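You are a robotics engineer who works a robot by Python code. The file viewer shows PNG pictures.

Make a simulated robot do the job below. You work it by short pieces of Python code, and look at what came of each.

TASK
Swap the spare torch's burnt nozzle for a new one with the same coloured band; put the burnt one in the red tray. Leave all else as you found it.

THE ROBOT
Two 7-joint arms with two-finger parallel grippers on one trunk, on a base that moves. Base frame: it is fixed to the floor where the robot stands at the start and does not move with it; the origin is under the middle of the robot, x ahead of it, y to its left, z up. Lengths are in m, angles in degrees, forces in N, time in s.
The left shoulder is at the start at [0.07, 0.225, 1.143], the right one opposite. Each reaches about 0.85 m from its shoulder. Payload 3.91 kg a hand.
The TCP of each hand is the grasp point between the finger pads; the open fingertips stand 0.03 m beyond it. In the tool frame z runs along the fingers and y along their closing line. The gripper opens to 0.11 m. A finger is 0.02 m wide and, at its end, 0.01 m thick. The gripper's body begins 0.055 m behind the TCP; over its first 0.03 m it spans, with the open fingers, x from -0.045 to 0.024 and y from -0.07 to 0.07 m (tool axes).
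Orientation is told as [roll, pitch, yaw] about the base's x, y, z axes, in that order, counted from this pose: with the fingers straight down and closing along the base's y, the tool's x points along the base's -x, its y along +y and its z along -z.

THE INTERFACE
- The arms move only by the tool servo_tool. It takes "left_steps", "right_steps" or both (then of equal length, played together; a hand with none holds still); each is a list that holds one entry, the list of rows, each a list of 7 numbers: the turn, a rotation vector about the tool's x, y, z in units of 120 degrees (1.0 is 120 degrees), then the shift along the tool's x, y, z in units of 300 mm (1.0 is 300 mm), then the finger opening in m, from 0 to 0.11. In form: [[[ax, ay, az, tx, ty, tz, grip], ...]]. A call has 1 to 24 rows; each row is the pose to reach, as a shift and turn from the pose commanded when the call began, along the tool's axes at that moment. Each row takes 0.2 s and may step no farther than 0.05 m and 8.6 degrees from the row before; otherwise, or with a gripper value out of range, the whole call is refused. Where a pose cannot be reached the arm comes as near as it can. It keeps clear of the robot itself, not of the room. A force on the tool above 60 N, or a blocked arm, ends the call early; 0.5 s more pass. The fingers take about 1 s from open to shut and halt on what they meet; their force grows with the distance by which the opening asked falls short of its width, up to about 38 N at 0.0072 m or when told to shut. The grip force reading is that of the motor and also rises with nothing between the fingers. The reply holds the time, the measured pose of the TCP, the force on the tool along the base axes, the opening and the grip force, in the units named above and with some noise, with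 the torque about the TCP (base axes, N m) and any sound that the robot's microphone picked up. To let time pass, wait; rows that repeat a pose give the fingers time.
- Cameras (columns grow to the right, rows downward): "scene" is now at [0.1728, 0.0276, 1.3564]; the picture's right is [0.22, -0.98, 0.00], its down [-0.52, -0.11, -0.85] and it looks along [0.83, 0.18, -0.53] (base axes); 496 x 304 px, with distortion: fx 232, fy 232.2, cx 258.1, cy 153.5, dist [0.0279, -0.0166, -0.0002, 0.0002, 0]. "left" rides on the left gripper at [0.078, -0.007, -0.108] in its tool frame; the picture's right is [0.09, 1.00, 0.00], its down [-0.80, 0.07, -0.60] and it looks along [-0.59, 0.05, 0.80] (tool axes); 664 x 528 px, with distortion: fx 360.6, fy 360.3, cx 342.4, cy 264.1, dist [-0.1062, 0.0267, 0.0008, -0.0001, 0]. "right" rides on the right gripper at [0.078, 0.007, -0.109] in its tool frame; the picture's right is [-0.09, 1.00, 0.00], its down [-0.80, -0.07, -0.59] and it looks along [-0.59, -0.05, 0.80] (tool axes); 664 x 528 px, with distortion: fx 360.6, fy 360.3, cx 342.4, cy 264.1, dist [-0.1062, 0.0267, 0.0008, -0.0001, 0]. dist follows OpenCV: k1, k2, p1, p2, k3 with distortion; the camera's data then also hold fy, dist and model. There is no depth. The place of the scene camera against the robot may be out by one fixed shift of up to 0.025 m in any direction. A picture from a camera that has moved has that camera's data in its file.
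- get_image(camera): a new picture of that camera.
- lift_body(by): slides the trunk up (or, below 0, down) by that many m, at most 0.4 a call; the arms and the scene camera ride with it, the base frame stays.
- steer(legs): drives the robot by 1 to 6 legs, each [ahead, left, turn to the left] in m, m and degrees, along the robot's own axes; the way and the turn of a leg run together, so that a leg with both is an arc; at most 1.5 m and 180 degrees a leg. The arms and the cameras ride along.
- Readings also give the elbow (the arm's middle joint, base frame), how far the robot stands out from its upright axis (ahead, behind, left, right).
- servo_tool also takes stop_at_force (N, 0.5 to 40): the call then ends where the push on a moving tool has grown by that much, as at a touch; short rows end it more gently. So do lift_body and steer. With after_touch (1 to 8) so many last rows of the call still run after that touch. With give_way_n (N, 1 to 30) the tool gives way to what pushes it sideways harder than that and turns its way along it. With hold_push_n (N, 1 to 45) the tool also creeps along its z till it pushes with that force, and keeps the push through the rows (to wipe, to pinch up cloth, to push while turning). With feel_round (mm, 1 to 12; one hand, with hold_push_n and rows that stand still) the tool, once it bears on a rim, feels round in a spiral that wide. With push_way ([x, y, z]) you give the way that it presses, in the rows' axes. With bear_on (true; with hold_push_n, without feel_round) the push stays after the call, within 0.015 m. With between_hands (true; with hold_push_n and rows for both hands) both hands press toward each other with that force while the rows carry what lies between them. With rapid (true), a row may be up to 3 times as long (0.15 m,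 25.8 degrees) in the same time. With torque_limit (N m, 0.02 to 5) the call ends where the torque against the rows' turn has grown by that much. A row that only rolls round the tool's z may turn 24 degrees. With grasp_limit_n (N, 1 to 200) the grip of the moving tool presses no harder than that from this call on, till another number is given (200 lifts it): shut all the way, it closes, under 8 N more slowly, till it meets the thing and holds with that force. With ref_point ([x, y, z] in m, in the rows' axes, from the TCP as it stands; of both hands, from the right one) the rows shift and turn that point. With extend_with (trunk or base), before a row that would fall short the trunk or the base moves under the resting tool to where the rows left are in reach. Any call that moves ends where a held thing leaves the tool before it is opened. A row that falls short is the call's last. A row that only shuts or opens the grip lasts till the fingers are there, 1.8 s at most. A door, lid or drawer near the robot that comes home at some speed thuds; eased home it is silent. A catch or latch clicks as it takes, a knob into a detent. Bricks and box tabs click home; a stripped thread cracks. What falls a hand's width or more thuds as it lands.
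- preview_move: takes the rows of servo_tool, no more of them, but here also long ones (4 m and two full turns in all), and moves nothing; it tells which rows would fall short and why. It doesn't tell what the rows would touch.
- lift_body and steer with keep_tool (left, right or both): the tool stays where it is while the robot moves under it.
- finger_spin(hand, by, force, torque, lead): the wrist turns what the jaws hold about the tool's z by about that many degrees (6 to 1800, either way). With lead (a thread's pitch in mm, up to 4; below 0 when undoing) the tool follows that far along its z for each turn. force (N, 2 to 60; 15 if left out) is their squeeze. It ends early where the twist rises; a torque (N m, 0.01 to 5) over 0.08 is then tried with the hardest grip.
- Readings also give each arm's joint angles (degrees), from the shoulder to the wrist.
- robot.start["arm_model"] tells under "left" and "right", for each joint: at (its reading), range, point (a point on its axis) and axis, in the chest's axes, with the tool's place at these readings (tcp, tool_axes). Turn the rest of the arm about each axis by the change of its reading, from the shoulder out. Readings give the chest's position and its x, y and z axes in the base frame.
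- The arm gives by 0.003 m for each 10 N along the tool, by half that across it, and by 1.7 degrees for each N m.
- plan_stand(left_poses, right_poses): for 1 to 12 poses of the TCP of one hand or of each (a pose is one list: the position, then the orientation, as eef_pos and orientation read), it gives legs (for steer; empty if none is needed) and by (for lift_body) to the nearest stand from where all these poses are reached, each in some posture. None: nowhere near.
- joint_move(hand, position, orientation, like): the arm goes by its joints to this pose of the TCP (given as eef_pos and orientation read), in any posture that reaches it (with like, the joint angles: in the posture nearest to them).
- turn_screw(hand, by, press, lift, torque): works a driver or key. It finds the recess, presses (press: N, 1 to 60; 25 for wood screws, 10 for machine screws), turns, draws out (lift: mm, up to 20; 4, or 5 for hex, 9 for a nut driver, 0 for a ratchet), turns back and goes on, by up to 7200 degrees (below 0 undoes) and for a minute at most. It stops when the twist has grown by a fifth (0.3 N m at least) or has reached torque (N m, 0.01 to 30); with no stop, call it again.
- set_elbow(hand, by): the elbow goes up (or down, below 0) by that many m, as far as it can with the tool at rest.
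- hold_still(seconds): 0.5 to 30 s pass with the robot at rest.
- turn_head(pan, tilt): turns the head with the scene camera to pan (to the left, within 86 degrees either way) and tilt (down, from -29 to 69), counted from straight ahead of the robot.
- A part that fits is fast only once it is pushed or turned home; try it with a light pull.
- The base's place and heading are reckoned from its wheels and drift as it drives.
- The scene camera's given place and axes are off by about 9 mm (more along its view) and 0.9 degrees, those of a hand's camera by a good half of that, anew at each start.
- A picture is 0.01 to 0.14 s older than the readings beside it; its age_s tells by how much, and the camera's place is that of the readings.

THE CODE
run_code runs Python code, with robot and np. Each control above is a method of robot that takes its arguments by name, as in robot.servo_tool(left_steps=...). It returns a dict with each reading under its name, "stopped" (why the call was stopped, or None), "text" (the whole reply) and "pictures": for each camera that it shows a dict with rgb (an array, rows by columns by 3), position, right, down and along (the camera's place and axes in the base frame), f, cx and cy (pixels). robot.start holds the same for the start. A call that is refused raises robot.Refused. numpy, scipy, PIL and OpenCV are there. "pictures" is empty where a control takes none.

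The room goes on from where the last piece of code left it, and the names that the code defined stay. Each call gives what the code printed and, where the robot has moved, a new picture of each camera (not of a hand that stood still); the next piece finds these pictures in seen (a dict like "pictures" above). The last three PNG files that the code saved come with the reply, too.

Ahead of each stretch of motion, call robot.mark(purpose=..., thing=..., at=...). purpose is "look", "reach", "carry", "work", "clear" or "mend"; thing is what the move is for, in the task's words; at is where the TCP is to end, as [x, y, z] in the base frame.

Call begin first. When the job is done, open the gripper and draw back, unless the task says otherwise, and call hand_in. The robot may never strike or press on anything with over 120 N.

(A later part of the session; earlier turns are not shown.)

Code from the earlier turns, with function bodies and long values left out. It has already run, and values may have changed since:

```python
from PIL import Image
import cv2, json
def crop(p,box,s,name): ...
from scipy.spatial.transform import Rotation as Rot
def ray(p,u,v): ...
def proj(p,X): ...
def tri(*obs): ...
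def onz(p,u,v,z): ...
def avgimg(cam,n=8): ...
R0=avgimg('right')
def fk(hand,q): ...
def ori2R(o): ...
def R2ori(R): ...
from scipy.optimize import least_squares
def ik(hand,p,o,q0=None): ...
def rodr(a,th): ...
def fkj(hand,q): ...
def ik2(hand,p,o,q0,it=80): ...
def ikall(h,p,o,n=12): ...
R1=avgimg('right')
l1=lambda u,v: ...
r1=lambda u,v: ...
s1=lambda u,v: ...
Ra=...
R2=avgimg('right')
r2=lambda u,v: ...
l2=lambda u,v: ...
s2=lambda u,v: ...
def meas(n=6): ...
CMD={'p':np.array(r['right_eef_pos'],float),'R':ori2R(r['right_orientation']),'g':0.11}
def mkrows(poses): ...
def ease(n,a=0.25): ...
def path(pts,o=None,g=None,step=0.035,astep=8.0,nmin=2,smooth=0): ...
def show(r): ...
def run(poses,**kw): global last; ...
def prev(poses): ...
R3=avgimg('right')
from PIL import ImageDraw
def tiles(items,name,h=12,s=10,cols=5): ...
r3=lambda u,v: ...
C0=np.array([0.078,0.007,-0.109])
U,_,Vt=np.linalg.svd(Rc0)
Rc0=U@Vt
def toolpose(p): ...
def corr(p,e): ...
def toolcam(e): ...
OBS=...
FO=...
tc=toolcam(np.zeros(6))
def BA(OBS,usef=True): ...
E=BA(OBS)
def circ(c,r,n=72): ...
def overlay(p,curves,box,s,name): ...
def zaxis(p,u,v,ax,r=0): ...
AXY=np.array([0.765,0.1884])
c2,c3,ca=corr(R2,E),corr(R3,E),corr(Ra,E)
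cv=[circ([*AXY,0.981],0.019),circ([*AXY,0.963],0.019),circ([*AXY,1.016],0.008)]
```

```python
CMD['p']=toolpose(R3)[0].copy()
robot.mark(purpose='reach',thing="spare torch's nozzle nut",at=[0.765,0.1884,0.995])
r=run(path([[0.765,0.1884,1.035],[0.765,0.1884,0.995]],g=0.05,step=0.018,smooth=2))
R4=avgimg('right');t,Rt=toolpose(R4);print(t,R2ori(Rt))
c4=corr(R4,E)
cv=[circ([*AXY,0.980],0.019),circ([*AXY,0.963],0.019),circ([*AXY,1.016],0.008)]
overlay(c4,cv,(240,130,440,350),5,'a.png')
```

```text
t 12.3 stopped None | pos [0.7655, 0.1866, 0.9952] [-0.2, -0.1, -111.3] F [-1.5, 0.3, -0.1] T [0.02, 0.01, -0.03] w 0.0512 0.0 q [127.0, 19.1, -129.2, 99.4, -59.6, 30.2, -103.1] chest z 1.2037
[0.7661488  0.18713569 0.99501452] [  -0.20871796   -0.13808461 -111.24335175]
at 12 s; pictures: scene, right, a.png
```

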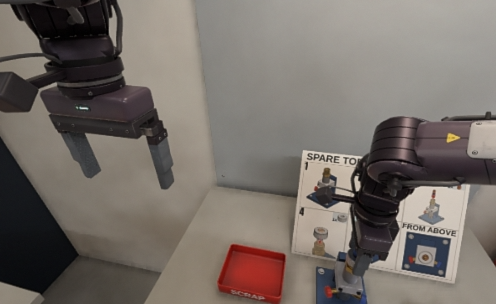

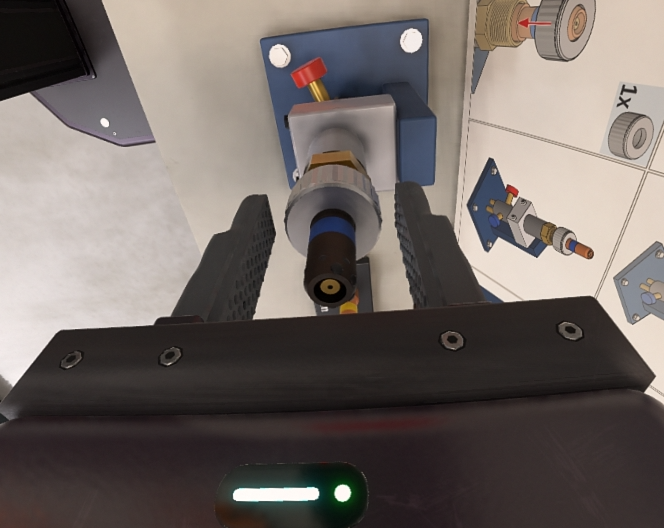

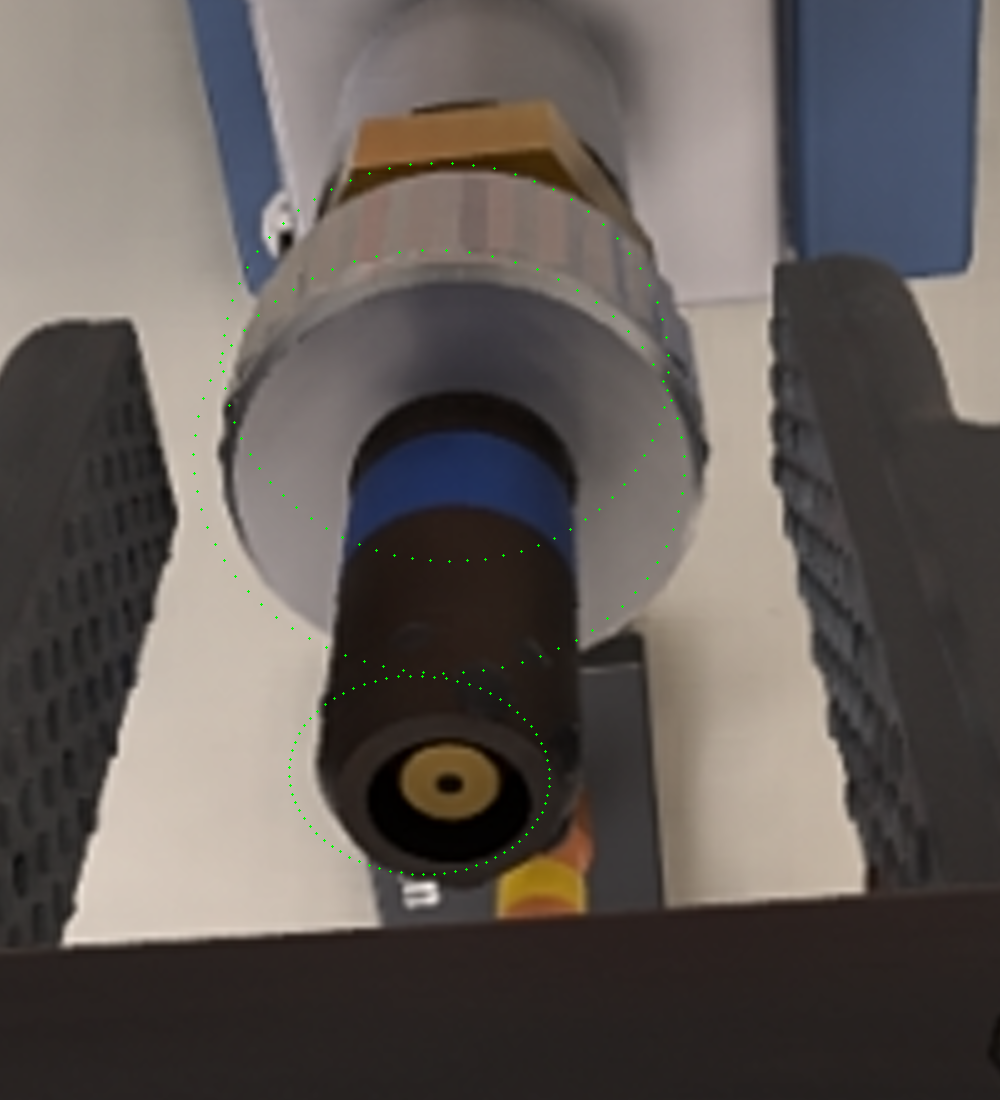

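```python
TC=toolcam(E)
def tz(u,v,z): return onz(TC,u,v,z)
for z in (-0.019,-0.021,-0.023): print('tip',tz(330,286.6,z))
def tover(p,curves,box,s,name):
    q=dict(TC);q['rgb']=p['rgb'];overlay(q,curves,box,s,name)
tover(R4,[circ([0,0,0.016],0.019),circ([0,0,0.032],0.019),circ([0,0,-0.021],0.008),circ([0,0,-0.021],0.003),circ([0,0,0.995-0.9013],0.016)],(240,120,440,340),5,'a.png')
```

```text
tip [-0.0014 -0.     -0.019 ]
tip [ 0.0003  0.0002 -0.021 ]
tip [ 0.002   0.0005 -0.023 ]
at 12 s; pictures: a.png
```

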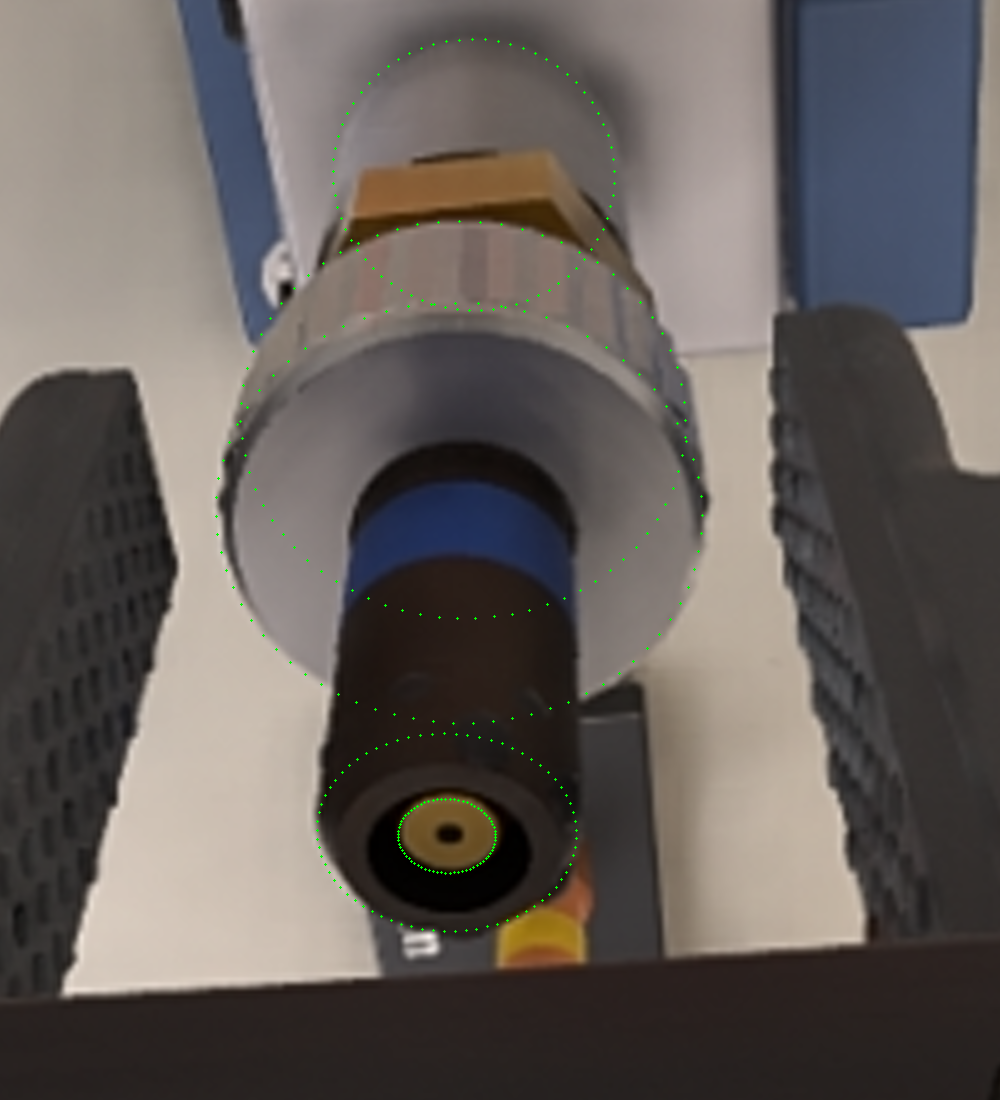

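```python
im=Image.fromarray(R4['rgb']).crop((465,0,664,170)).rotate(90,expand=True);im.resize((im.width*6,im.height*6),Image.LANCZOS).save('a.png')
L4=avgimg('left');S4=avgimg('scene')
crop(L4,(0,120,110,230),8,'b.png')
```

```text
at 12 s; pictures: a.png, b.png
```

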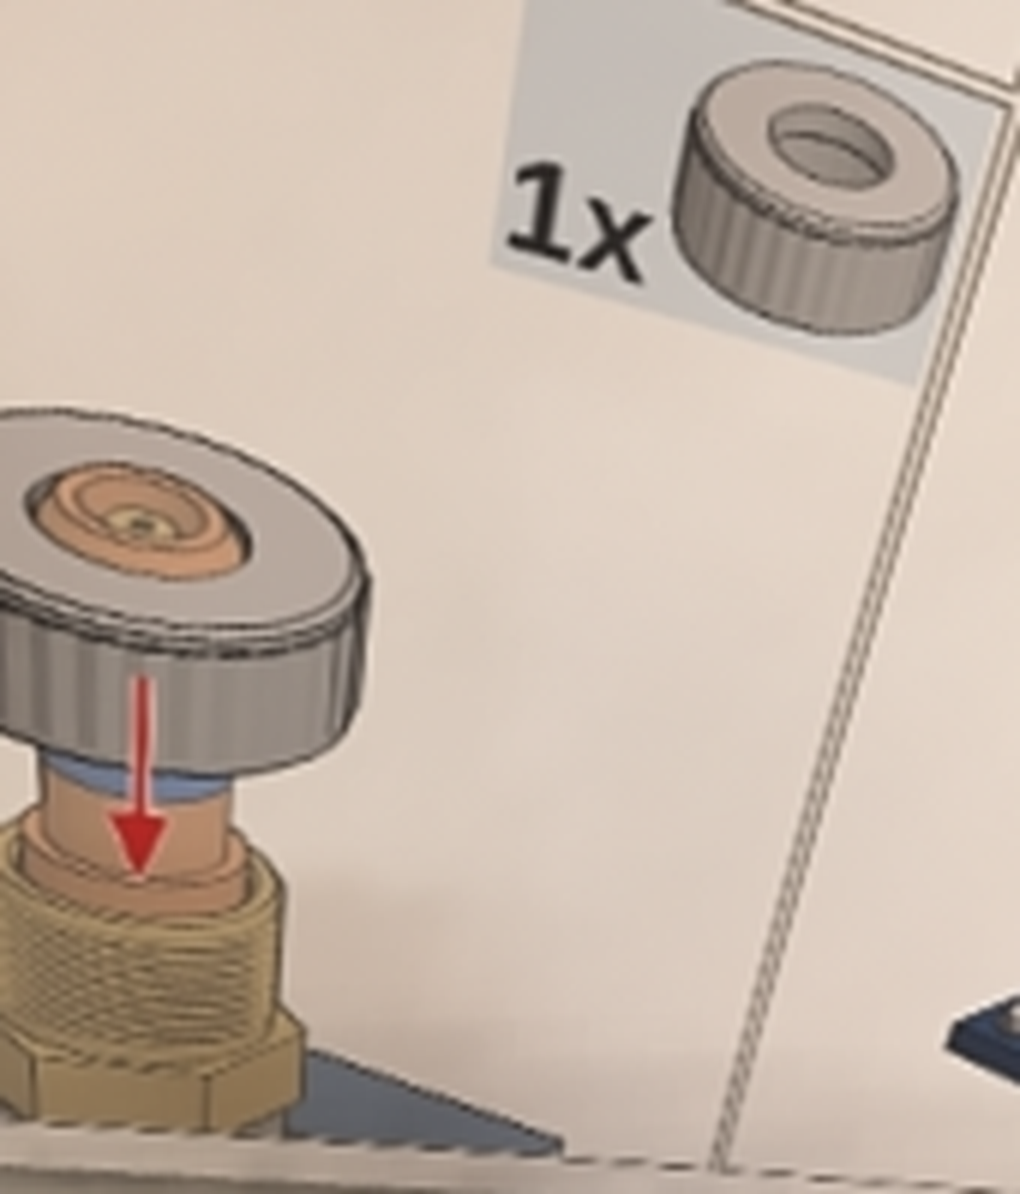

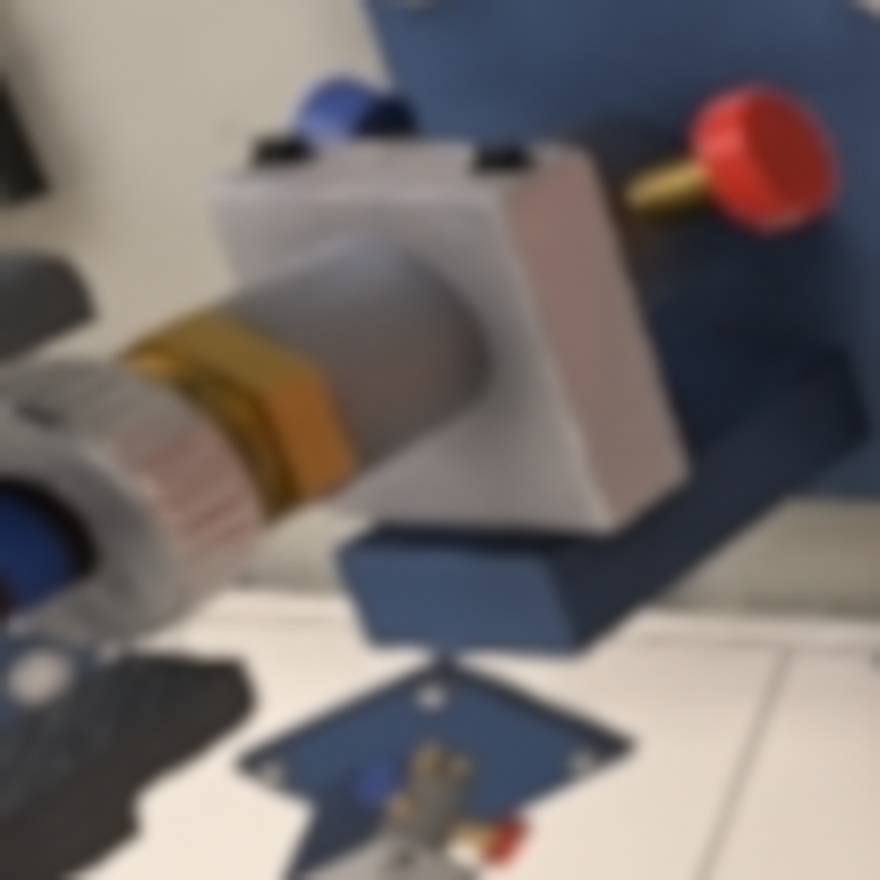

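```python
robot.mark(purpose='work',thing="spare torch's nozzle nut",at=[0.765,0.1884,1.0])
r=robot.finger_spin(hand='right',by=-360,force=20,torque=1.5,lead=-1.5);last=r
print(r['text'])
R5=avgimg('right')
tover(R5,[circ([0,0,0.016],0.019),circ([0,0,0.032],0.019),circ([0,0,-0.021],0.003)],(240,120,440,340),5,'a.png')
```

```text
time_s: 31.2
left_eef_pos: [0.7971, 0.5763, 1.2289]
left_orientation: [-0.1, 0.0, -20.9]
left_wrist_force: [-0.3, -0.2, 0.5]
left_mean force: [0.17, -0.24, 0.07]
left_wrist_torque: [0.02, 0.04, 0.0]
left_width: 0.1101
left_gripper_force: 0.1
left_joint angles: [-3.0, 146.1, 30.5, 109.5, -83.9, 59.3, 131.1]
left_elbow: [0.5691, 0.7813, 1.458]
right_eef_pos: [0.7639, 0.1849, 0.9972]
right_orientation: [0.0, 0.0, -110.8]
right_wrist_force: [0.7, 0.1, -0.5]
right_mean force: [0.79, 0.74, -2.2]
right_wrist_torque: [0.0, 0.0, -0.01]
right_width: 0.0575
right_gripper_force: 0.1
right_joint angles: [116.5, 25.0, -114.2, 97.0, -74.7, 22.0, -110.2]
right_elbow: [0.5249, 0.0276, 1.3171]
trunk travel left (down, up): [-0.698, 0.242]
robot x, y, heading: [0.3389, 0.4564, -20.9]
stands out: [0.55, 0.265, 0.464, 0.409]
chest position: [0.3441, 0.4555, 1.2038]
chest axes: [[0.9351, -0.3543, -0.0038], [0.3543, 0.9351, -0.0007], [0.0038, -0.0007, 1.0]]
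head pan, tilt: [12.5, 31.7]
fingers rolled: -360.0
strokes: 3
at 31 s; pictures: scene, right, a.png
```

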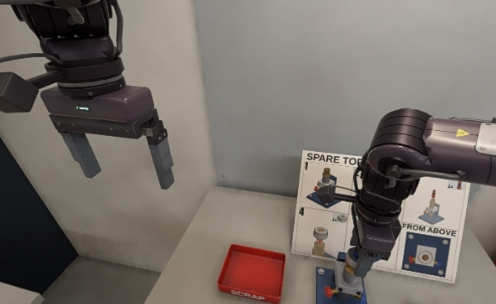

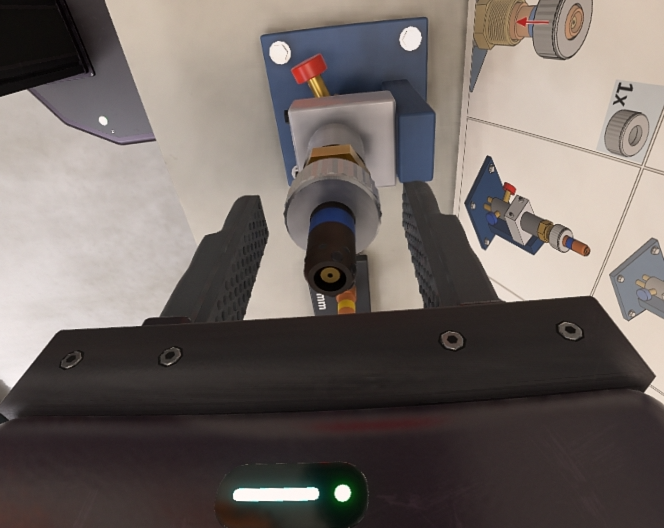

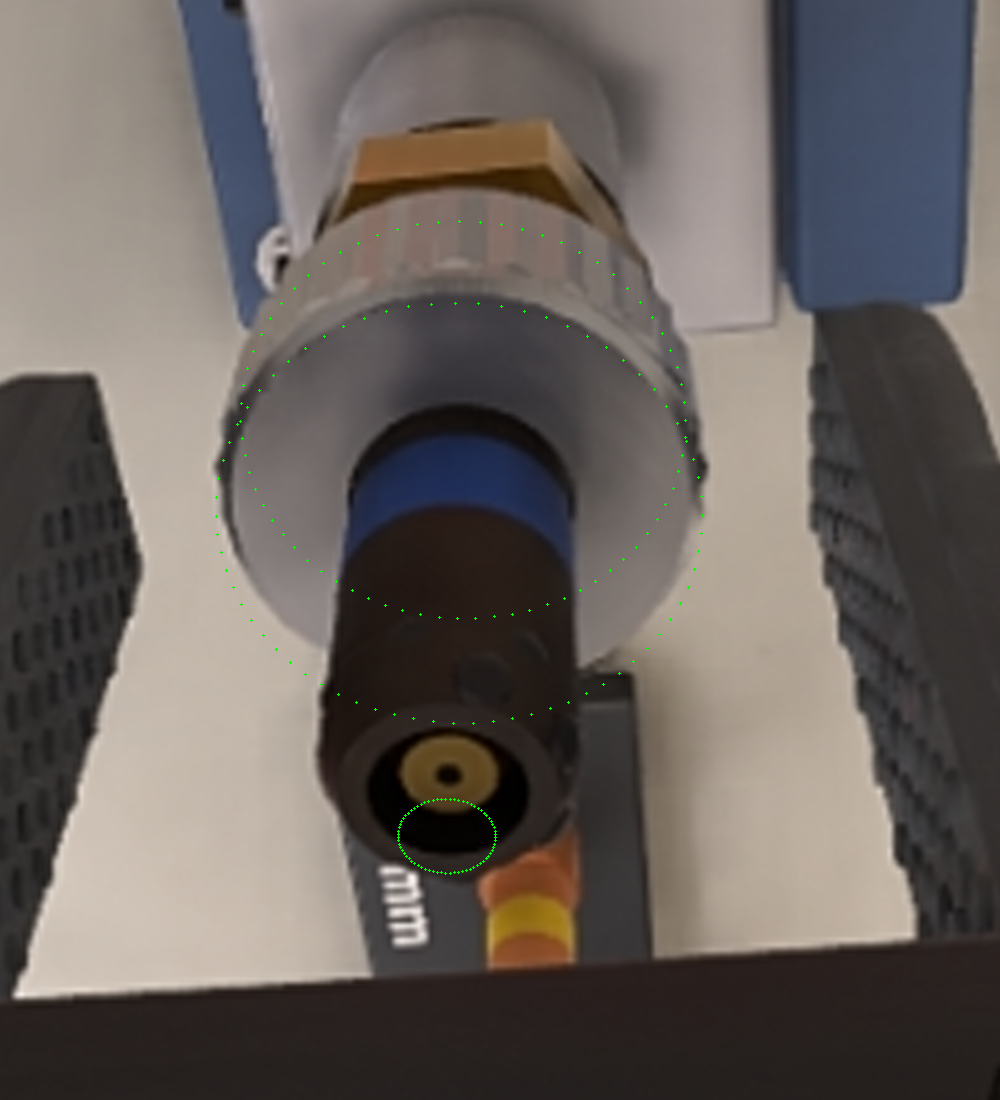

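```python
print(tz(329.7,274.8,-0.0193))
CMD['R']=ori2R([0,0,-111]);d=tz(329.7,274.8,-0.0193);CMD['p']=np.array([0.765,0.1884,0.9967])-CMD['R']@np.array([d[0],d[1],0]);CMD['g']=0.0575
r=run(path([[0.765,0.1884,0.9965]],g=0.046,nmin=3))
R6=avgimg('right',3)
def findtip(p,u,v,h=25):
    a=p['rgb'][int(v)-h:int(v)+h,int(u)-h:int(u)+h].astype(float)
    m=((a[...,0]-a[...,2]>35)&(a[...,1]>0.68*a[...,0])&(a[...,0]>70)).astype(np.uint8)
    n,lab,st,cen=cv2.connectedComponentsWithStats(m);i=1+np.argmax(st[1:,4]);return cen[i]+[int(u)-h,int(v)-h],st[i]
uv,st=findtip(R6,330,282,20);print(uv,st,tz(*uv,-0.0195))
if np.linalg.norm(tz(*uv,-0.0195)[:2])<0.002:
    r=robot.finger_spin(hand='right',by=-1080,force=20,torque=1.0,lead=-1.5);last=r
    show(r);print(r['text'].split('head pan')[1])
    R7=avgimg('right')
    tover(R7,[circ([0,0,0.016],0.019),circ([0,0,0.032],0.019)],(240,120,440,340),5,'a.png')
```

```text
[ 0.0036  0.0004 -0.0193]
t 32.0 stopped None | pos [0.7659, 0.1897, 0.9979] [0.1, -0.2, -110.7] F [0.2, -0.1, 0.8] T [0.01, 0.01, -0.02] w 0.0466 0.0 q [119.0, 23.3, -117.5, 97.2, -71.6, 24.0, -108.6] chest z 1.2036
[329.84924623 284.43718593] [ 11  16  19  14 199] [-0.0001  0.0001 -0.0195]
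t 79.5 stopped None | pos [0.7639, 0.1867, 1.0041] [0.1, 0.0, -110.2] F [0.2, -0.4, -0.5] T [-0.01, 0.01, -0.01] w 0.0573 0.1 q [115.9, 25.3, -112.6, 96.5, -76.2, 21.7, -111.3] chest z 1.2052
, tilt: [12.5, 31.7]
fingers rolled: -1080.0
strokes: 7
at 80 s; pictures: scene, right, a.png
```

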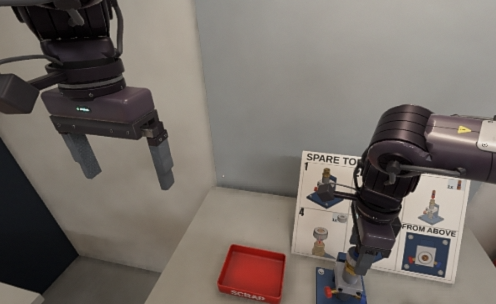

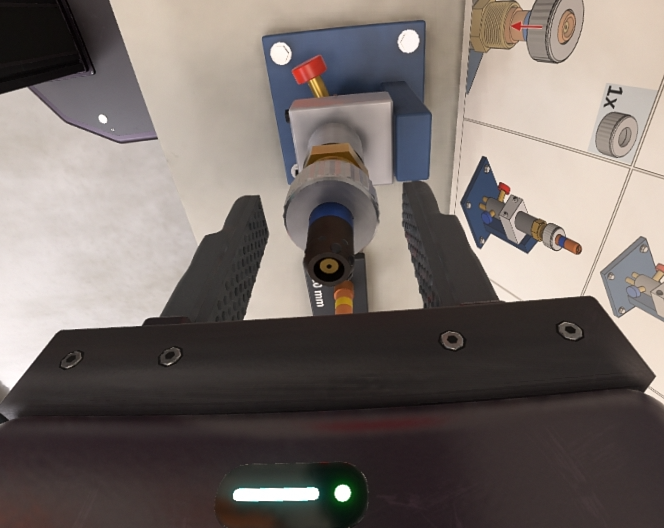

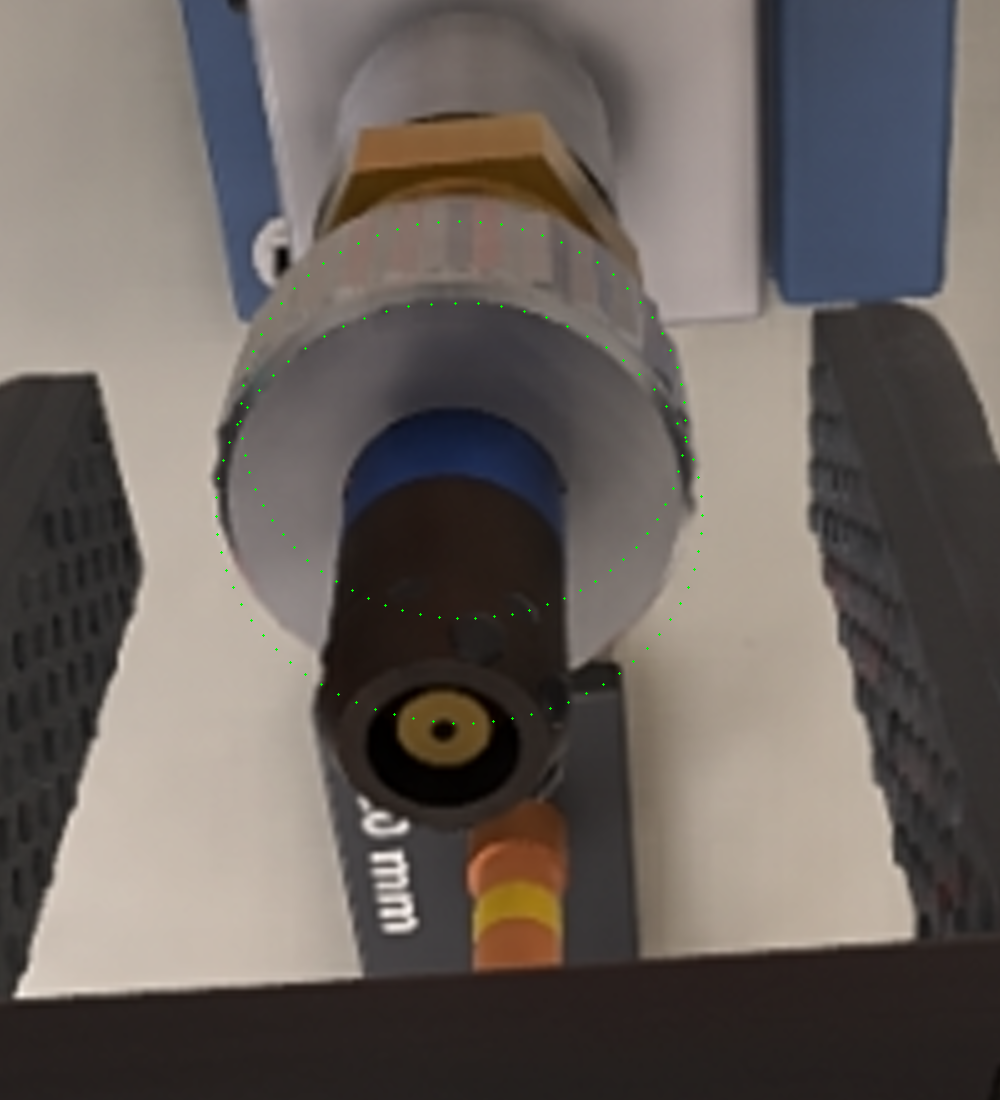

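```python
def blob(p,u,v,h=18):
    u0,v0=max(0,int(u)-h),max(0,int(v)-h);a=p['rgb'][v0:int(v)+h,u0:int(u)+h].astype(float)
    m=(a[...,2]-a[...,0]<8).astype(np.uint8)
    n,lab,st,cen=cv2.connectedComponentsWithStats(m,connectivity=4);i=lab[int(v)-v0,int(u)-u0];return cen[i]+[u0,v0],st[i][4]
for p,a,b,c in ((R4,(279,55),(411,40),(330,286)),(R5,(280,52),(410,38),(330,275)),(R7,(281,53),(408,41),(328,266))):
    print(blob(p,*a),blob(p,*b),findtip(p,*c,15),toolpose(p)[0].round(4),R2ori(toolpose(p)[1]).round(2))
# world points as seen from R4 (tool at nominal)
T4=np.array([0.765,0.1884,0.995]);Rt4=ori2R([-0.2,-0.1,-111.1])
def w4(u,v,z): 
    o,d=ray(TC,u,v);o=T4+Rt4@o;d=Rt4@d;return o+d*(z-o[2])/d[2]
W={'bfl':w4(*blob(R4,279,55)[0],0.8125),'bbl':w4(*blob(R4,411,40)[0],0.8125),'tip':w4(*findtip(R4,330,286,15)[0],1.016)}
print(W)
def pnp(p,obs):
    t0,Rt0=toolpose(p)
    def f(x):
        Rt=Rot.from_rotvec(x[3:]).as_matrix()@Rt0
        return np.concatenate([(proj(TC,Rt.T@(W[k]-t0-x[:3]))[0]-uv)/0.3 for k,uv in obs.items()]+[x[:3]/0.001,x[3:]/0.003])
    s=least_squares(f,np.zeros(6),x_scale=0.001);return t0+s.x[:3],Rot.from_rotvec(s.x[3:]).as_matrix()@Rt0,s.cost
def camat(p,t,Rt):
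    q=dict(p);q['position']=t+Rt@TC['position']
    for k in ('right','down','along'):q[k]=Rt@TC[k]
    return q
def locate(p,usetip=True):
    c=corr(p,E);obs={k:blob(p,*proj(c,W[k])[0])[0] for k in ('bfl','bbl')}
    if usetip: obs['tip']=findtip(p,*proj(c,W['tip'])[0],18)[0]
    t,Rt,cst=pnp(p,obs);print('located',t.round(4),R2ori(Rt).round(2),round(cst,1));return t,Rt,camat(p,t,Rt)
for p in (R3,R4,R5,R6,R7): t,Rt,c=locate(p)
print('nut bottom',zaxis(locate(R4)[2],240+462/5,120+221/5,AXY,0.019),zaxis(locate(R5)[2],240+462/5,120+187/5,AXY,0.019),zaxis(c,240+462/5,120+196/5,AXY,0.019))
```

```text
(array([279.75821596,  55.66666667]), np.int32(426)) (array([410.85629921,  40.47637795]), np.int32(508)) (array([329.85294118, 286.20098039]), array([  6,   8,  19,  15, 204], dtype=int32)) [0.7661 0.1871 0.995 ] [  -0.21   -0.14 -111.24]
(array([279.92326139,  52.19904077]), np.int32(417)) (array([410.23960396,  38.60792079]), np.int32(505)) (array([329.8342246 , 274.41176471]), array([  6,   8,  19,  14, 187], dtype=int32)) [0.765  0.1855 0.997 ] [  -0.02   -0.12 -110.64]
(array([280.73529412,  53.01960784]), np.int32(408)) (array([408.52361396,  41.11293634]), np.int32(487)) (array([328.59782609, 265.47826087]), array([  7,   8,  18,  14, 184], dtype=int32)) [0.7652 0.1867 1.0044] [  -0.02    0.03 -110.15]
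{'bfl': array([0.74728877, 0.24500635, 0.8125    ]), 'bbl': array([0.83510054, 0.21297036, 0.8125    ]), 'tip': array([0.76542252, 0.1887646 , 1.016     ])}
located [0.7548 0.1887 1.0724] [  -0.32   -0.13 -110.74] 1.0
located [0.765  0.1884 0.995 ] [  -0.22   -0.09 -111.17] 1.7
located [0.7641 0.1864 0.998 ] [  -0.04    0.08 -110.54] 2.3
located [0.7661 0.1901 0.9982] [   0.08   -0.01 -110.57] 2.9
located [0.7652 0.1872 1.0042] [  -0.02    0.17 -110.02] 1.6
located [0.765  0.1884 0.995 ] [  -0.22   -0.09 -111.17] 1.7
located [0.7641 0.1864 0.998 ] [  -0.04    0.08 -110.54] 2.3
nut bottom [0.7735 0.2054 0.9631] [0.7734 0.2054 0.9641] [0.7738 0.2053 0.9689]
at 80 s; pictures: none, as the robot has not moved
```

```python
t,Rt,c=locate(R7);CMD['p']=t;CMD['R']=Rt;CMD['g']=0.0573
r=run(path([[0.7652,0.1886,1.0005]],o=[0,0,-110.5],g=0.046,nmin=3))
r=robot.finger_spin(hand='right',by=-900,force=20,torque=1.0,lead=-1.5);last=r
show(r);print(r['text'].split('head pan')[1])
R8=avgimg('right');t,Rt,c=locate(R8)
tover(R8,[circ([0,0,0.016],0.019),circ([0,0,0.032],0.019)],(240,120,440,340),5,'a.png')
```

```text
located [0.7652 0.1872 1.0042] [  -0.02    0.17 -110.02] 1.6
t 80.4 stopped None | pos [0.7661, 0.1883, 1.0004] [0.1, 0.0, -110.6] F [-0.4, -0.1, 0.0] T [0.0, -0.03, -0.04] w 0.0464 0.0 q [119.3, 23.6, -117.7, 97.5, -71.4, 24.1, -108.9] chest z 1.205
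t 91.9 stopped it has come off its thread and is still held | pos [0.7666, 0.1864, 1.006] [-0.2, -0.3, -50.8] F [0.1, -0.5, -0.9] T [-0.01, -0.04, 0.03] w 0.0373 18.3 q [122.9, 22.2, -121.7, 98.0, -68.1, 27.2, -167.4] chest z 1.2023
, tilt: [12.5, 31.7]
fingers rolled: -240.0
strokes: 2
stopped: it has come off its thread and is still held
located [0.7674 0.1872 1.0051] [ -0.33  -0.2  -50.66] 3.0
at 92 s; pictures: scene, right, a.png
```

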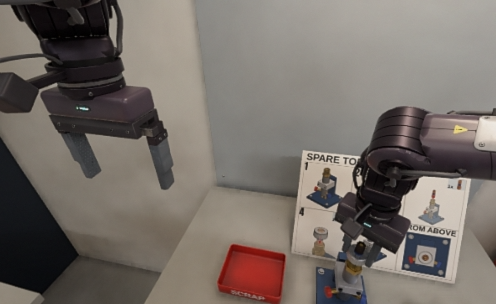

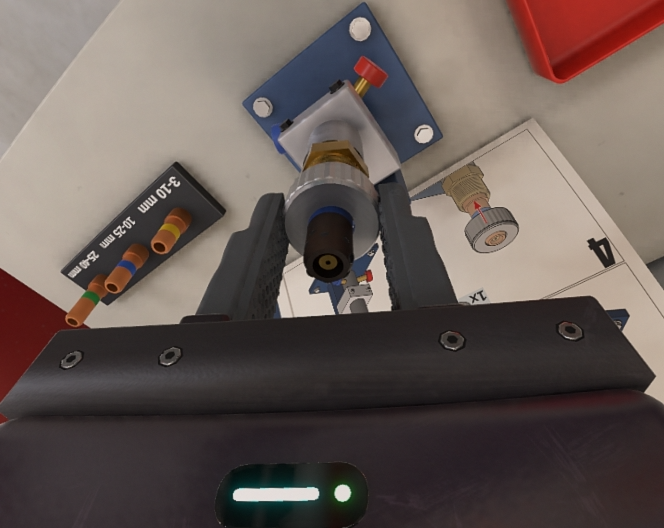

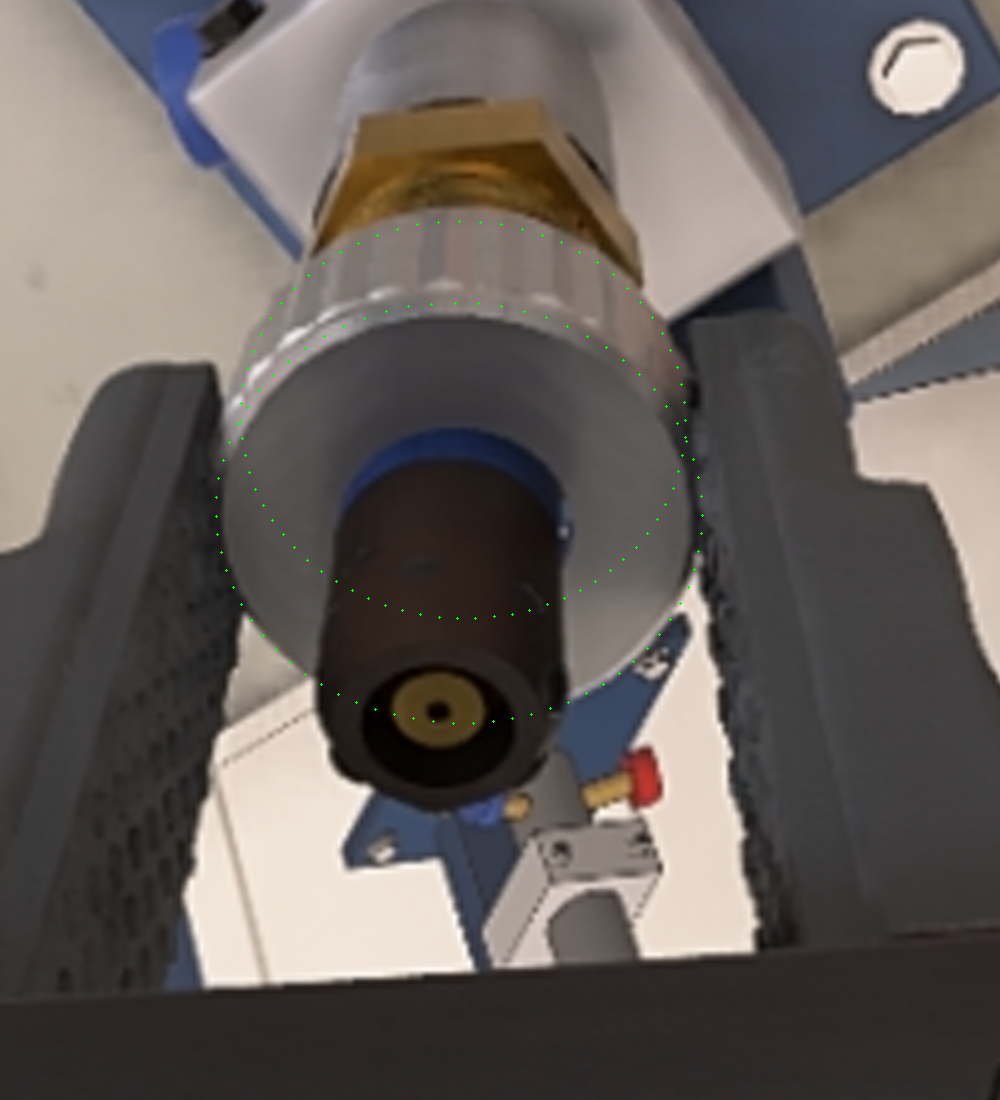

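```python
CMD['p']=np.array([0.7668,0.1870,1.0055]);CMD['R']=ori2R([-0.15,-0.15,-50.7]);CMD['g']=0.0
robot.mark(purpose='carry',thing="spare torch's nozzle nut",at=[0.655,0.16,0.833])
r=run(path([[0.7668,0.1870,1.03]],step=0.006),grasp_limit_n=20,stop_at_force=12)
R9=avgimg('right',4);t,Rt,c=locate(R9)
overlay(c,[circ(W['tip'],0.008)],(240,120,440,340),5,'a.png')
```

```text
t 93.8 stopped None | pos [0.7652, 0.1863, 1.0299] [-0.2, -0.3, -50.8] F [0.6, -0.8, -0.3] T [0.0, 0.0, -0.01] w 0.0373 18.1 q [125.4, 22.2, -120.6, 97.5, -70.2, 29.8, -168.2] chest z 1.2023
located [0.7672 0.1877 1.029 ] [ -0.31  -0.24 -50.65] 1.1
at 94 s; pictures: scene, right, a.png
```

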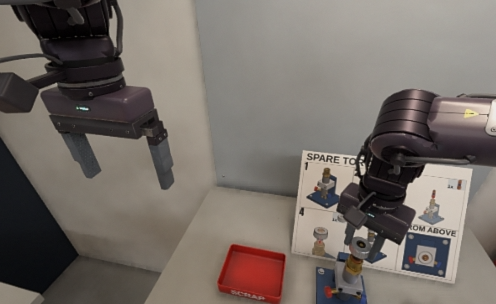

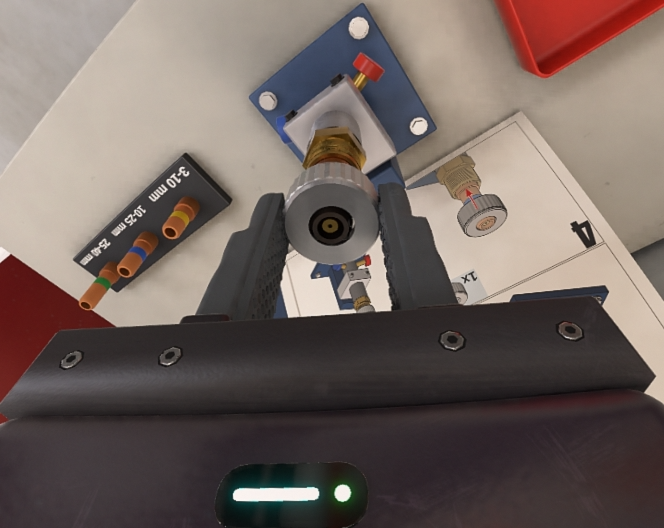

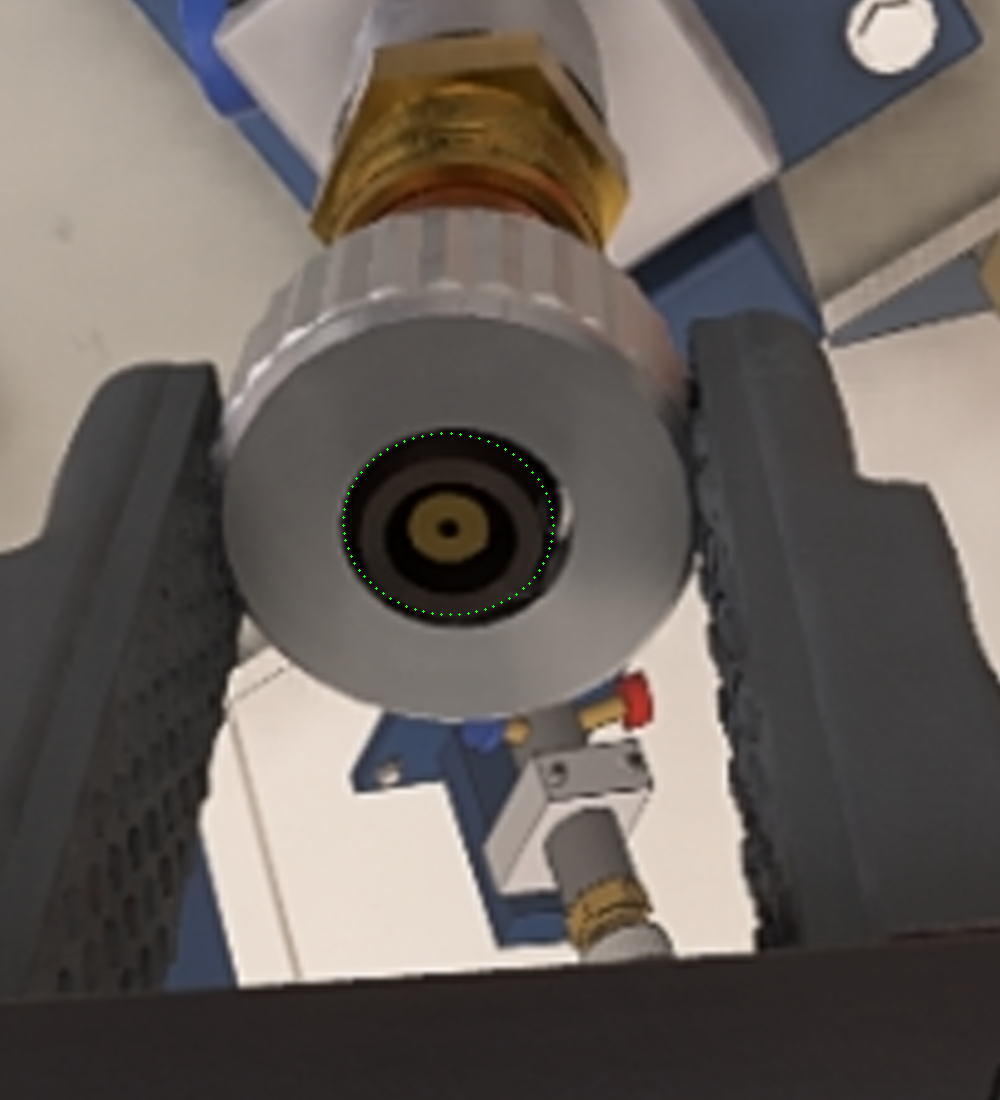

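```python
c3=locate(R3)[2];c8=locate(R8)[2];c9=locate(R9)[2];c4=locate(R4)[2];c2=locate(R2,False)[2];ca=locate(Ra,False)[2]
print('mark',tri((c3,407.2,168.5),(c8,247.4,175.6),(c9,252.6,166.2)))
N=np.array([0.936,-0.352,0]);Tt=np.array([0.352,0.936,0])
nt=lambda X:(round(float(X@N),3),round(float(X@Tt),3),round(float(X[2]),3))
wp=lambda n,t,z:N*n+Tt*t+[0,0,z]
print('edge',nt(onz(c9,0,165,0.8)),nt(onz(c9,128,0,0.8)))
def darkblob(p,u,v,h=9):
    u0,v0=int(u)-h,int(v)-h;a=p['rgb'][v0:v0+2*h+1,u0:u0+2*h+1].astype(float)
    m=((a[...,0]<115)&(a[...,0]>a[...,2]+15)).astype(np.uint8)
    n,lab,st,cen=cv2.connectedComponentsWithStats(m,connectivity=4);i=lab[h,h];return cen[i]+[u0,v0] if i else None
bt=[(c2,107.2,214.2),(ca,82.5,239.9),(c8,*darkblob(R8,112,289)),(c9,*darkblob(R9,123,272))]
yt=[(c2,159,206),(c3,355.2,272.6),(ca,139.6,231.4),(c8,*darkblob(R8,159,248)),(c9,*darkblob(R9,169,234))]
print([b[1:] for b in bt]);print('blue',tri(*bt),'yellow',tri(*yt))
print('tray',[nt(onz(c2,u,v,0.828)) for u,v in ((415,139),(547,133),(418,227))],nt(onz(c9,543,77,0.828)))
NUT=wp(0.548,0.335,0.84);print(NUT)
ps=path([[0.7668,0.1870,1.085],[NUT[0],NUT[1],1.05],NUT],o=[0,0,-85],smooth=2)
print(len(ps));print(np.array([np.r_[p[0],R2ori(p[1])[2]] for p in ps]).round(4));prev(ps)
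```

```text
located [0.7548 0.1887 1.0724] [  -0.32   -0.13 -110.74] 1.0
located [0.7674 0.1872 1.0051] [ -0.33  -0.2  -50.66] 3.0
located [0.7672 0.1877 1.029 ] [ -0.31  -0.24 -50.65] 1.1
located [0.765  0.1884 0.995 ] [  -0.22   -0.09 -111.17] 1.7
located [0.675  0.2824 1.1501] [ -0.24   0.41 -21.36] 87.5
located [0.6737 0.2804 1.0918] [ -0.1    0.42 -21.21] 79.0
mark (array([ 0.7503, -0.0603,  0.4878]), [0.0355, 0.0192, 0.0175])
edge (0.491, 0.128, 0.8) (0.489, 0.357, 0.8)
[(107.2, 214.2), (82.5, 239.9), (np.float64(111.64406779661017), np.float64(287.1864406779661)), (np.float64(123.96363636363637), np.float64(271.3272727272727))]
blue (array([ 0.6685, -0.0528,  0.8592]), [0.0022, 0.0008, 0.0018, 0.001]) yellow (array([0.693 , 0.017 , 0.8559]), [0.0017, 0.0011, 0.0005, 0.0015, 0.0011])
tray [(0.6, 0.585, 0.828), (0.604, 0.746, 0.828), (0.723, 0.591, 0.828)] (0.722, 0.596, 0.828)
[0.630848 0.120664 0.84    ]
15
[[  0.7668   0.187    1.0345 -51.1126]
 [  0.7668   0.187    1.048  -52.3383]
 [  0.7614   0.1844   1.0682 -54.377 ]
 [  0.7356   0.1718   1.0743 -57.2018]
 [  0.7059   0.1573   1.0693 -60.2507]
 [  0.6774   0.1434   1.0597 -63.2996]
 [  0.654    0.132    1.0393 -66.3485]
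 [  0.639    0.1246   1.0105 -69.3974]
 [  0.6339   0.1221   0.9775 -72.4463]
 [  0.6308   0.1207   0.9443 -75.4951]
 [  0.6308   0.1207   0.9109 -78.544 ]
 [  0.6308   0.1207   0.88   -81.3596]
 [  0.6308   0.1207   0.8577 -83.3861]
 [  0.6308   0.1207   0.8444 -84.5996]
 [  0.6308   0.1207   0.84   -85.    ]]
every row is in reach
at 94 s; pictures: scene
```

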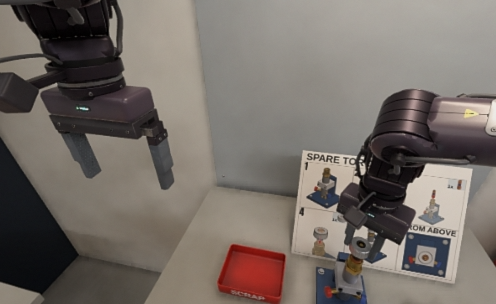

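```python
OBS={
'tip':[(R2,284.5,276.9)],
'bfl':[(R2,336.8,150.6),(Ra,337.8,168.4)],
'bbl':[(R2,343.9,215.3),(Ra,345.7,238.2)],
'cfl':[(R2,317,192.2),(R3,314.6,81.0),(Ra,316,219.5),(R8,240+192/5,120+97/5),(R9,240+217/5,120+42/5)],
'cbl':[(R2,322.9,236.6),(R3,395.3,73.7),(Ra,322.7,267.3),(R8,240+797/5,120+237/5),(R9,240+775/5,120+168/5)],
'ytip':[(R2,159,206),(R3,355.2,272.6),(Ra,139.6,231.4),(R8,*darkblob(R8,159,248)),(R9,*darkblob(R9,169,234))],
'btip':[(R2,107.2,214.2),(Ra,82.5,239.9),(R8,*darkblob(R8,112,289)),(R9,*darkblob(R9,123,272))],
}
for p,c in ((R3,c3),(R4,c4),(R5,corr(R5,E)),(R7,corr(R7,E)),(R8,c8),(R9,c9)):
    for k in ('bfl','bbl'): OBS[k].append((p,*blob(p,*proj(c,W[k])[0])[0]))
    OBS['tip'].append((p,*findtip(p,*proj(c,W['tip'])[0],18)[0]))
def BA(OBS,usef=True):
    keys=list(OBS);X0=np.array([tri(*OBS[k])[0] for k in keys])
    pics=list({id(o[0]):o[0] for v in OBS.values() for o in v}.values())
    def f(x):
        e=x[:6];fx=x[6:10];X=x[10:10+3*len(keys)].reshape(-1,3);pe=x[10+3*len(keys):].reshape(-1,6);res=[e[:3]/0.004,e[3:]/np.radians(0.35),(fx-[0.01,0.01,0,0.03])/[0.001,0.001,0.0007,0.001],[(fx[0]-fx[1])/0.0006],(pe/([0.0008]*3+[0.0015]*3)).ravel()]
        cs={id(p):corr(p,e+pe[i]) for i,p in enumerate(pics)}
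        for k,Xk in zip(keys,X):
            for p,u,v in OBS[k]: res.append((proj(cs[id(p)],Xk)[0]-[u,v])/0.4)
        if usef:
            tc=toolcam(e)
            for u,v,sx,sy,w in FO: res.append((proj(tc,np.array([fx[0] if sx>0 else -fx[1],sy*(w/2+fx[2]),fx[3]]))[0]-[u,v])/0.8)
        return np.concatenate(res)
    s=least_squares(f,np.r_[np.zeros(6),0.01,0.01,0,0.03,X0.ravel(),np.zeros(6*len(pics))],x_scale=0.001)
    sd=np.sqrt(np.diag(np.linalg.inv(s.jac.T@s.jac)))
    print('cost',s.cost,'n',len(s.fun),'e mm',(s.x[:3]*1e3).round(1),'deg',np.degrees(s.x[3:6]).round(2),'f',s.x[6:10].round(4))
    for i,k in enumerate(keys): print('  ',k,s.x[10+3*i:13+3*i].round(4),(sd[10+3*i:13+3*i]*1e3).round(1))
    return s.x[:6],{k:s.x[10+3*i:13+3*i] for i,k in enumerate(keys)}
En,_=BA(OBS,False);E2,W2=BA(OBS)
for e in (E,En,E2): print(proj(toolcam(e),np.array([[0,0,0.016],[0,0,0.06]])).round(1).ravel())
```

```text
cost 12869.107346909619 n 143 e mm [13.  21.3 -0.8] deg [ 2.21 -5.86  2.67] f [ 0.01  0.01 -0.    0.03]
   tip [0.7752 0.1877 1.016 ] [0.7 0.6 4.1]
   bfl [0.7561 0.239  0.8483] [0.7 0.7 4.5]
   bbl [0.8326 0.2092 0.8646] [0.9 0.9 4.6]
   cfl [0.7476 0.1997 0.9373] [0.6 0.6 4.3]
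   cbl [0.8102 0.199  0.9265] [0.8 0.8 4.4]
   ytip [0.6925 0.0193 0.8931] [1.  1.3 4.5]
   btip [ 0.6648 -0.0399  0.9068] [1.3 1.7 4.5]
cost 12964.111109804615 n 159 e mm [ 8.3 11.6  5.7] deg [ 1.98 -5.4   1.54] f [0.0108 0.0103 0.0025 0.0295]
   tip [0.7693 0.1881 1.0147] [0.4 0.5 1.2]
   bfl [0.7501 0.2371 0.8513] [0.4 0.6 1.8]
   bbl [0.8245 0.2096 0.8664] [0.6 0.6 2. ]
   cfl [0.7428 0.1987 0.938 ] [0.4 0.5 1.5]
   cbl [0.8029 0.1994 0.9275] [0.5 0.6 1.6]
   ytip [0.6931 0.023  0.8926] [0.7 1.2 1.9]
   btip [ 0.6675 -0.0359  0.9047] [0.8 1.6 2. ]
[331.9 225.8 333.8 180.1]
[314.2 227.5 321.4 177.7]
[329.1 228.3 333.7 176.5]
at 94 s; pictures: none, as the robot has not moved
```

```python
OBS['cfr']=OBS['cfl'][3:]+[r2(183,143)];OBS['cfl']=OBS['cfl'][:3]
En,_=BA(OBS,False);E2,W2=BA(OBS)
for e in (E,En,E2): print(proj(toolcam(e),np.array([[0,0,0.016],[0,0,0.06]])).round(1).ravel())
for p in (R8,R9): print(onz(corr(p,E2),*((247.4,175.6) if p is R8 else (252.6,166.2)),0.8))
X=onz(corr(R9,E2),252.6,166.2,0.8)
tiles([('m',p,*proj(corr(p,E2),X)[0]) for p in (R2,Ra,R3,R9)]+[('r',R9,186,151),('r',R3,319,221),('r',R2,191,155),('r',Ra,176,173)],'a.png',h=14,cols=4)
```

```text
cost 11.066321417443694 n 145 e mm [-5.2  3.9 -0. ] deg [-0.02 -0.38 -0.04] f [0.01 0.01 0.   0.03]
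   tip [0.7661 0.1875 1.0172] [0.7 0.6 4.1]
   bfl [0.7476 0.2448 0.8114] [0.7 0.7 4.6]
   bbl [0.8366 0.212  0.8113] [1.  0.9 4.9]
   cfl [0.7527 0.2196 0.9015] [0.7 0.7 4.4]
   cbl [0.8066 0.1991 0.9013] [0.8 0.8 4.4]
   ytip [0.6945 0.0216 0.8658] [1.  1.3 4.5]
   btip [ 0.6704 -0.0444  0.8719] [1.3 1.8 4.6]
   cfr [0.736  0.1726 0.9027] [0.6 0.8 4.6]
cost 17.567166429503 n 161 e mm [-6.2  3.5  3.1] deg [-0.02 -0.32  0.05] f [0.0099 0.0097 0.0008 0.0298]
   tip [0.7658 0.1872 1.0148] [0.4 0.5 1.3]
   bfl [0.7474 0.2443 0.8095] [0.4 0.6 2.2]
   bbl [0.836  0.2114 0.8092] [0.8 0.6 2.7]
   cfl [0.7524 0.2191 0.8993] [0.4 0.5 1.7]
   cbl [0.8061 0.1985 0.8991] [0.6 0.6 1.9]
   ytip [0.6942 0.0218 0.8635] [0.7 1.3 2.2]
   btip [ 0.6701 -0.0441  0.8693] [0.8 1.8 2.3]
   cfr [0.7358 0.1723 0.9004] [0.4 0.8 2.2]
[331.9 225.8 333.8 180.1]
[331.  224.  333.2 179.4]
[331.7 226.1 333.8 180.4]
[0.7317 0.0892 0.8   ]
[0.7306 0.0899 0.8   ]
at 94 s; pictures: a.png
```

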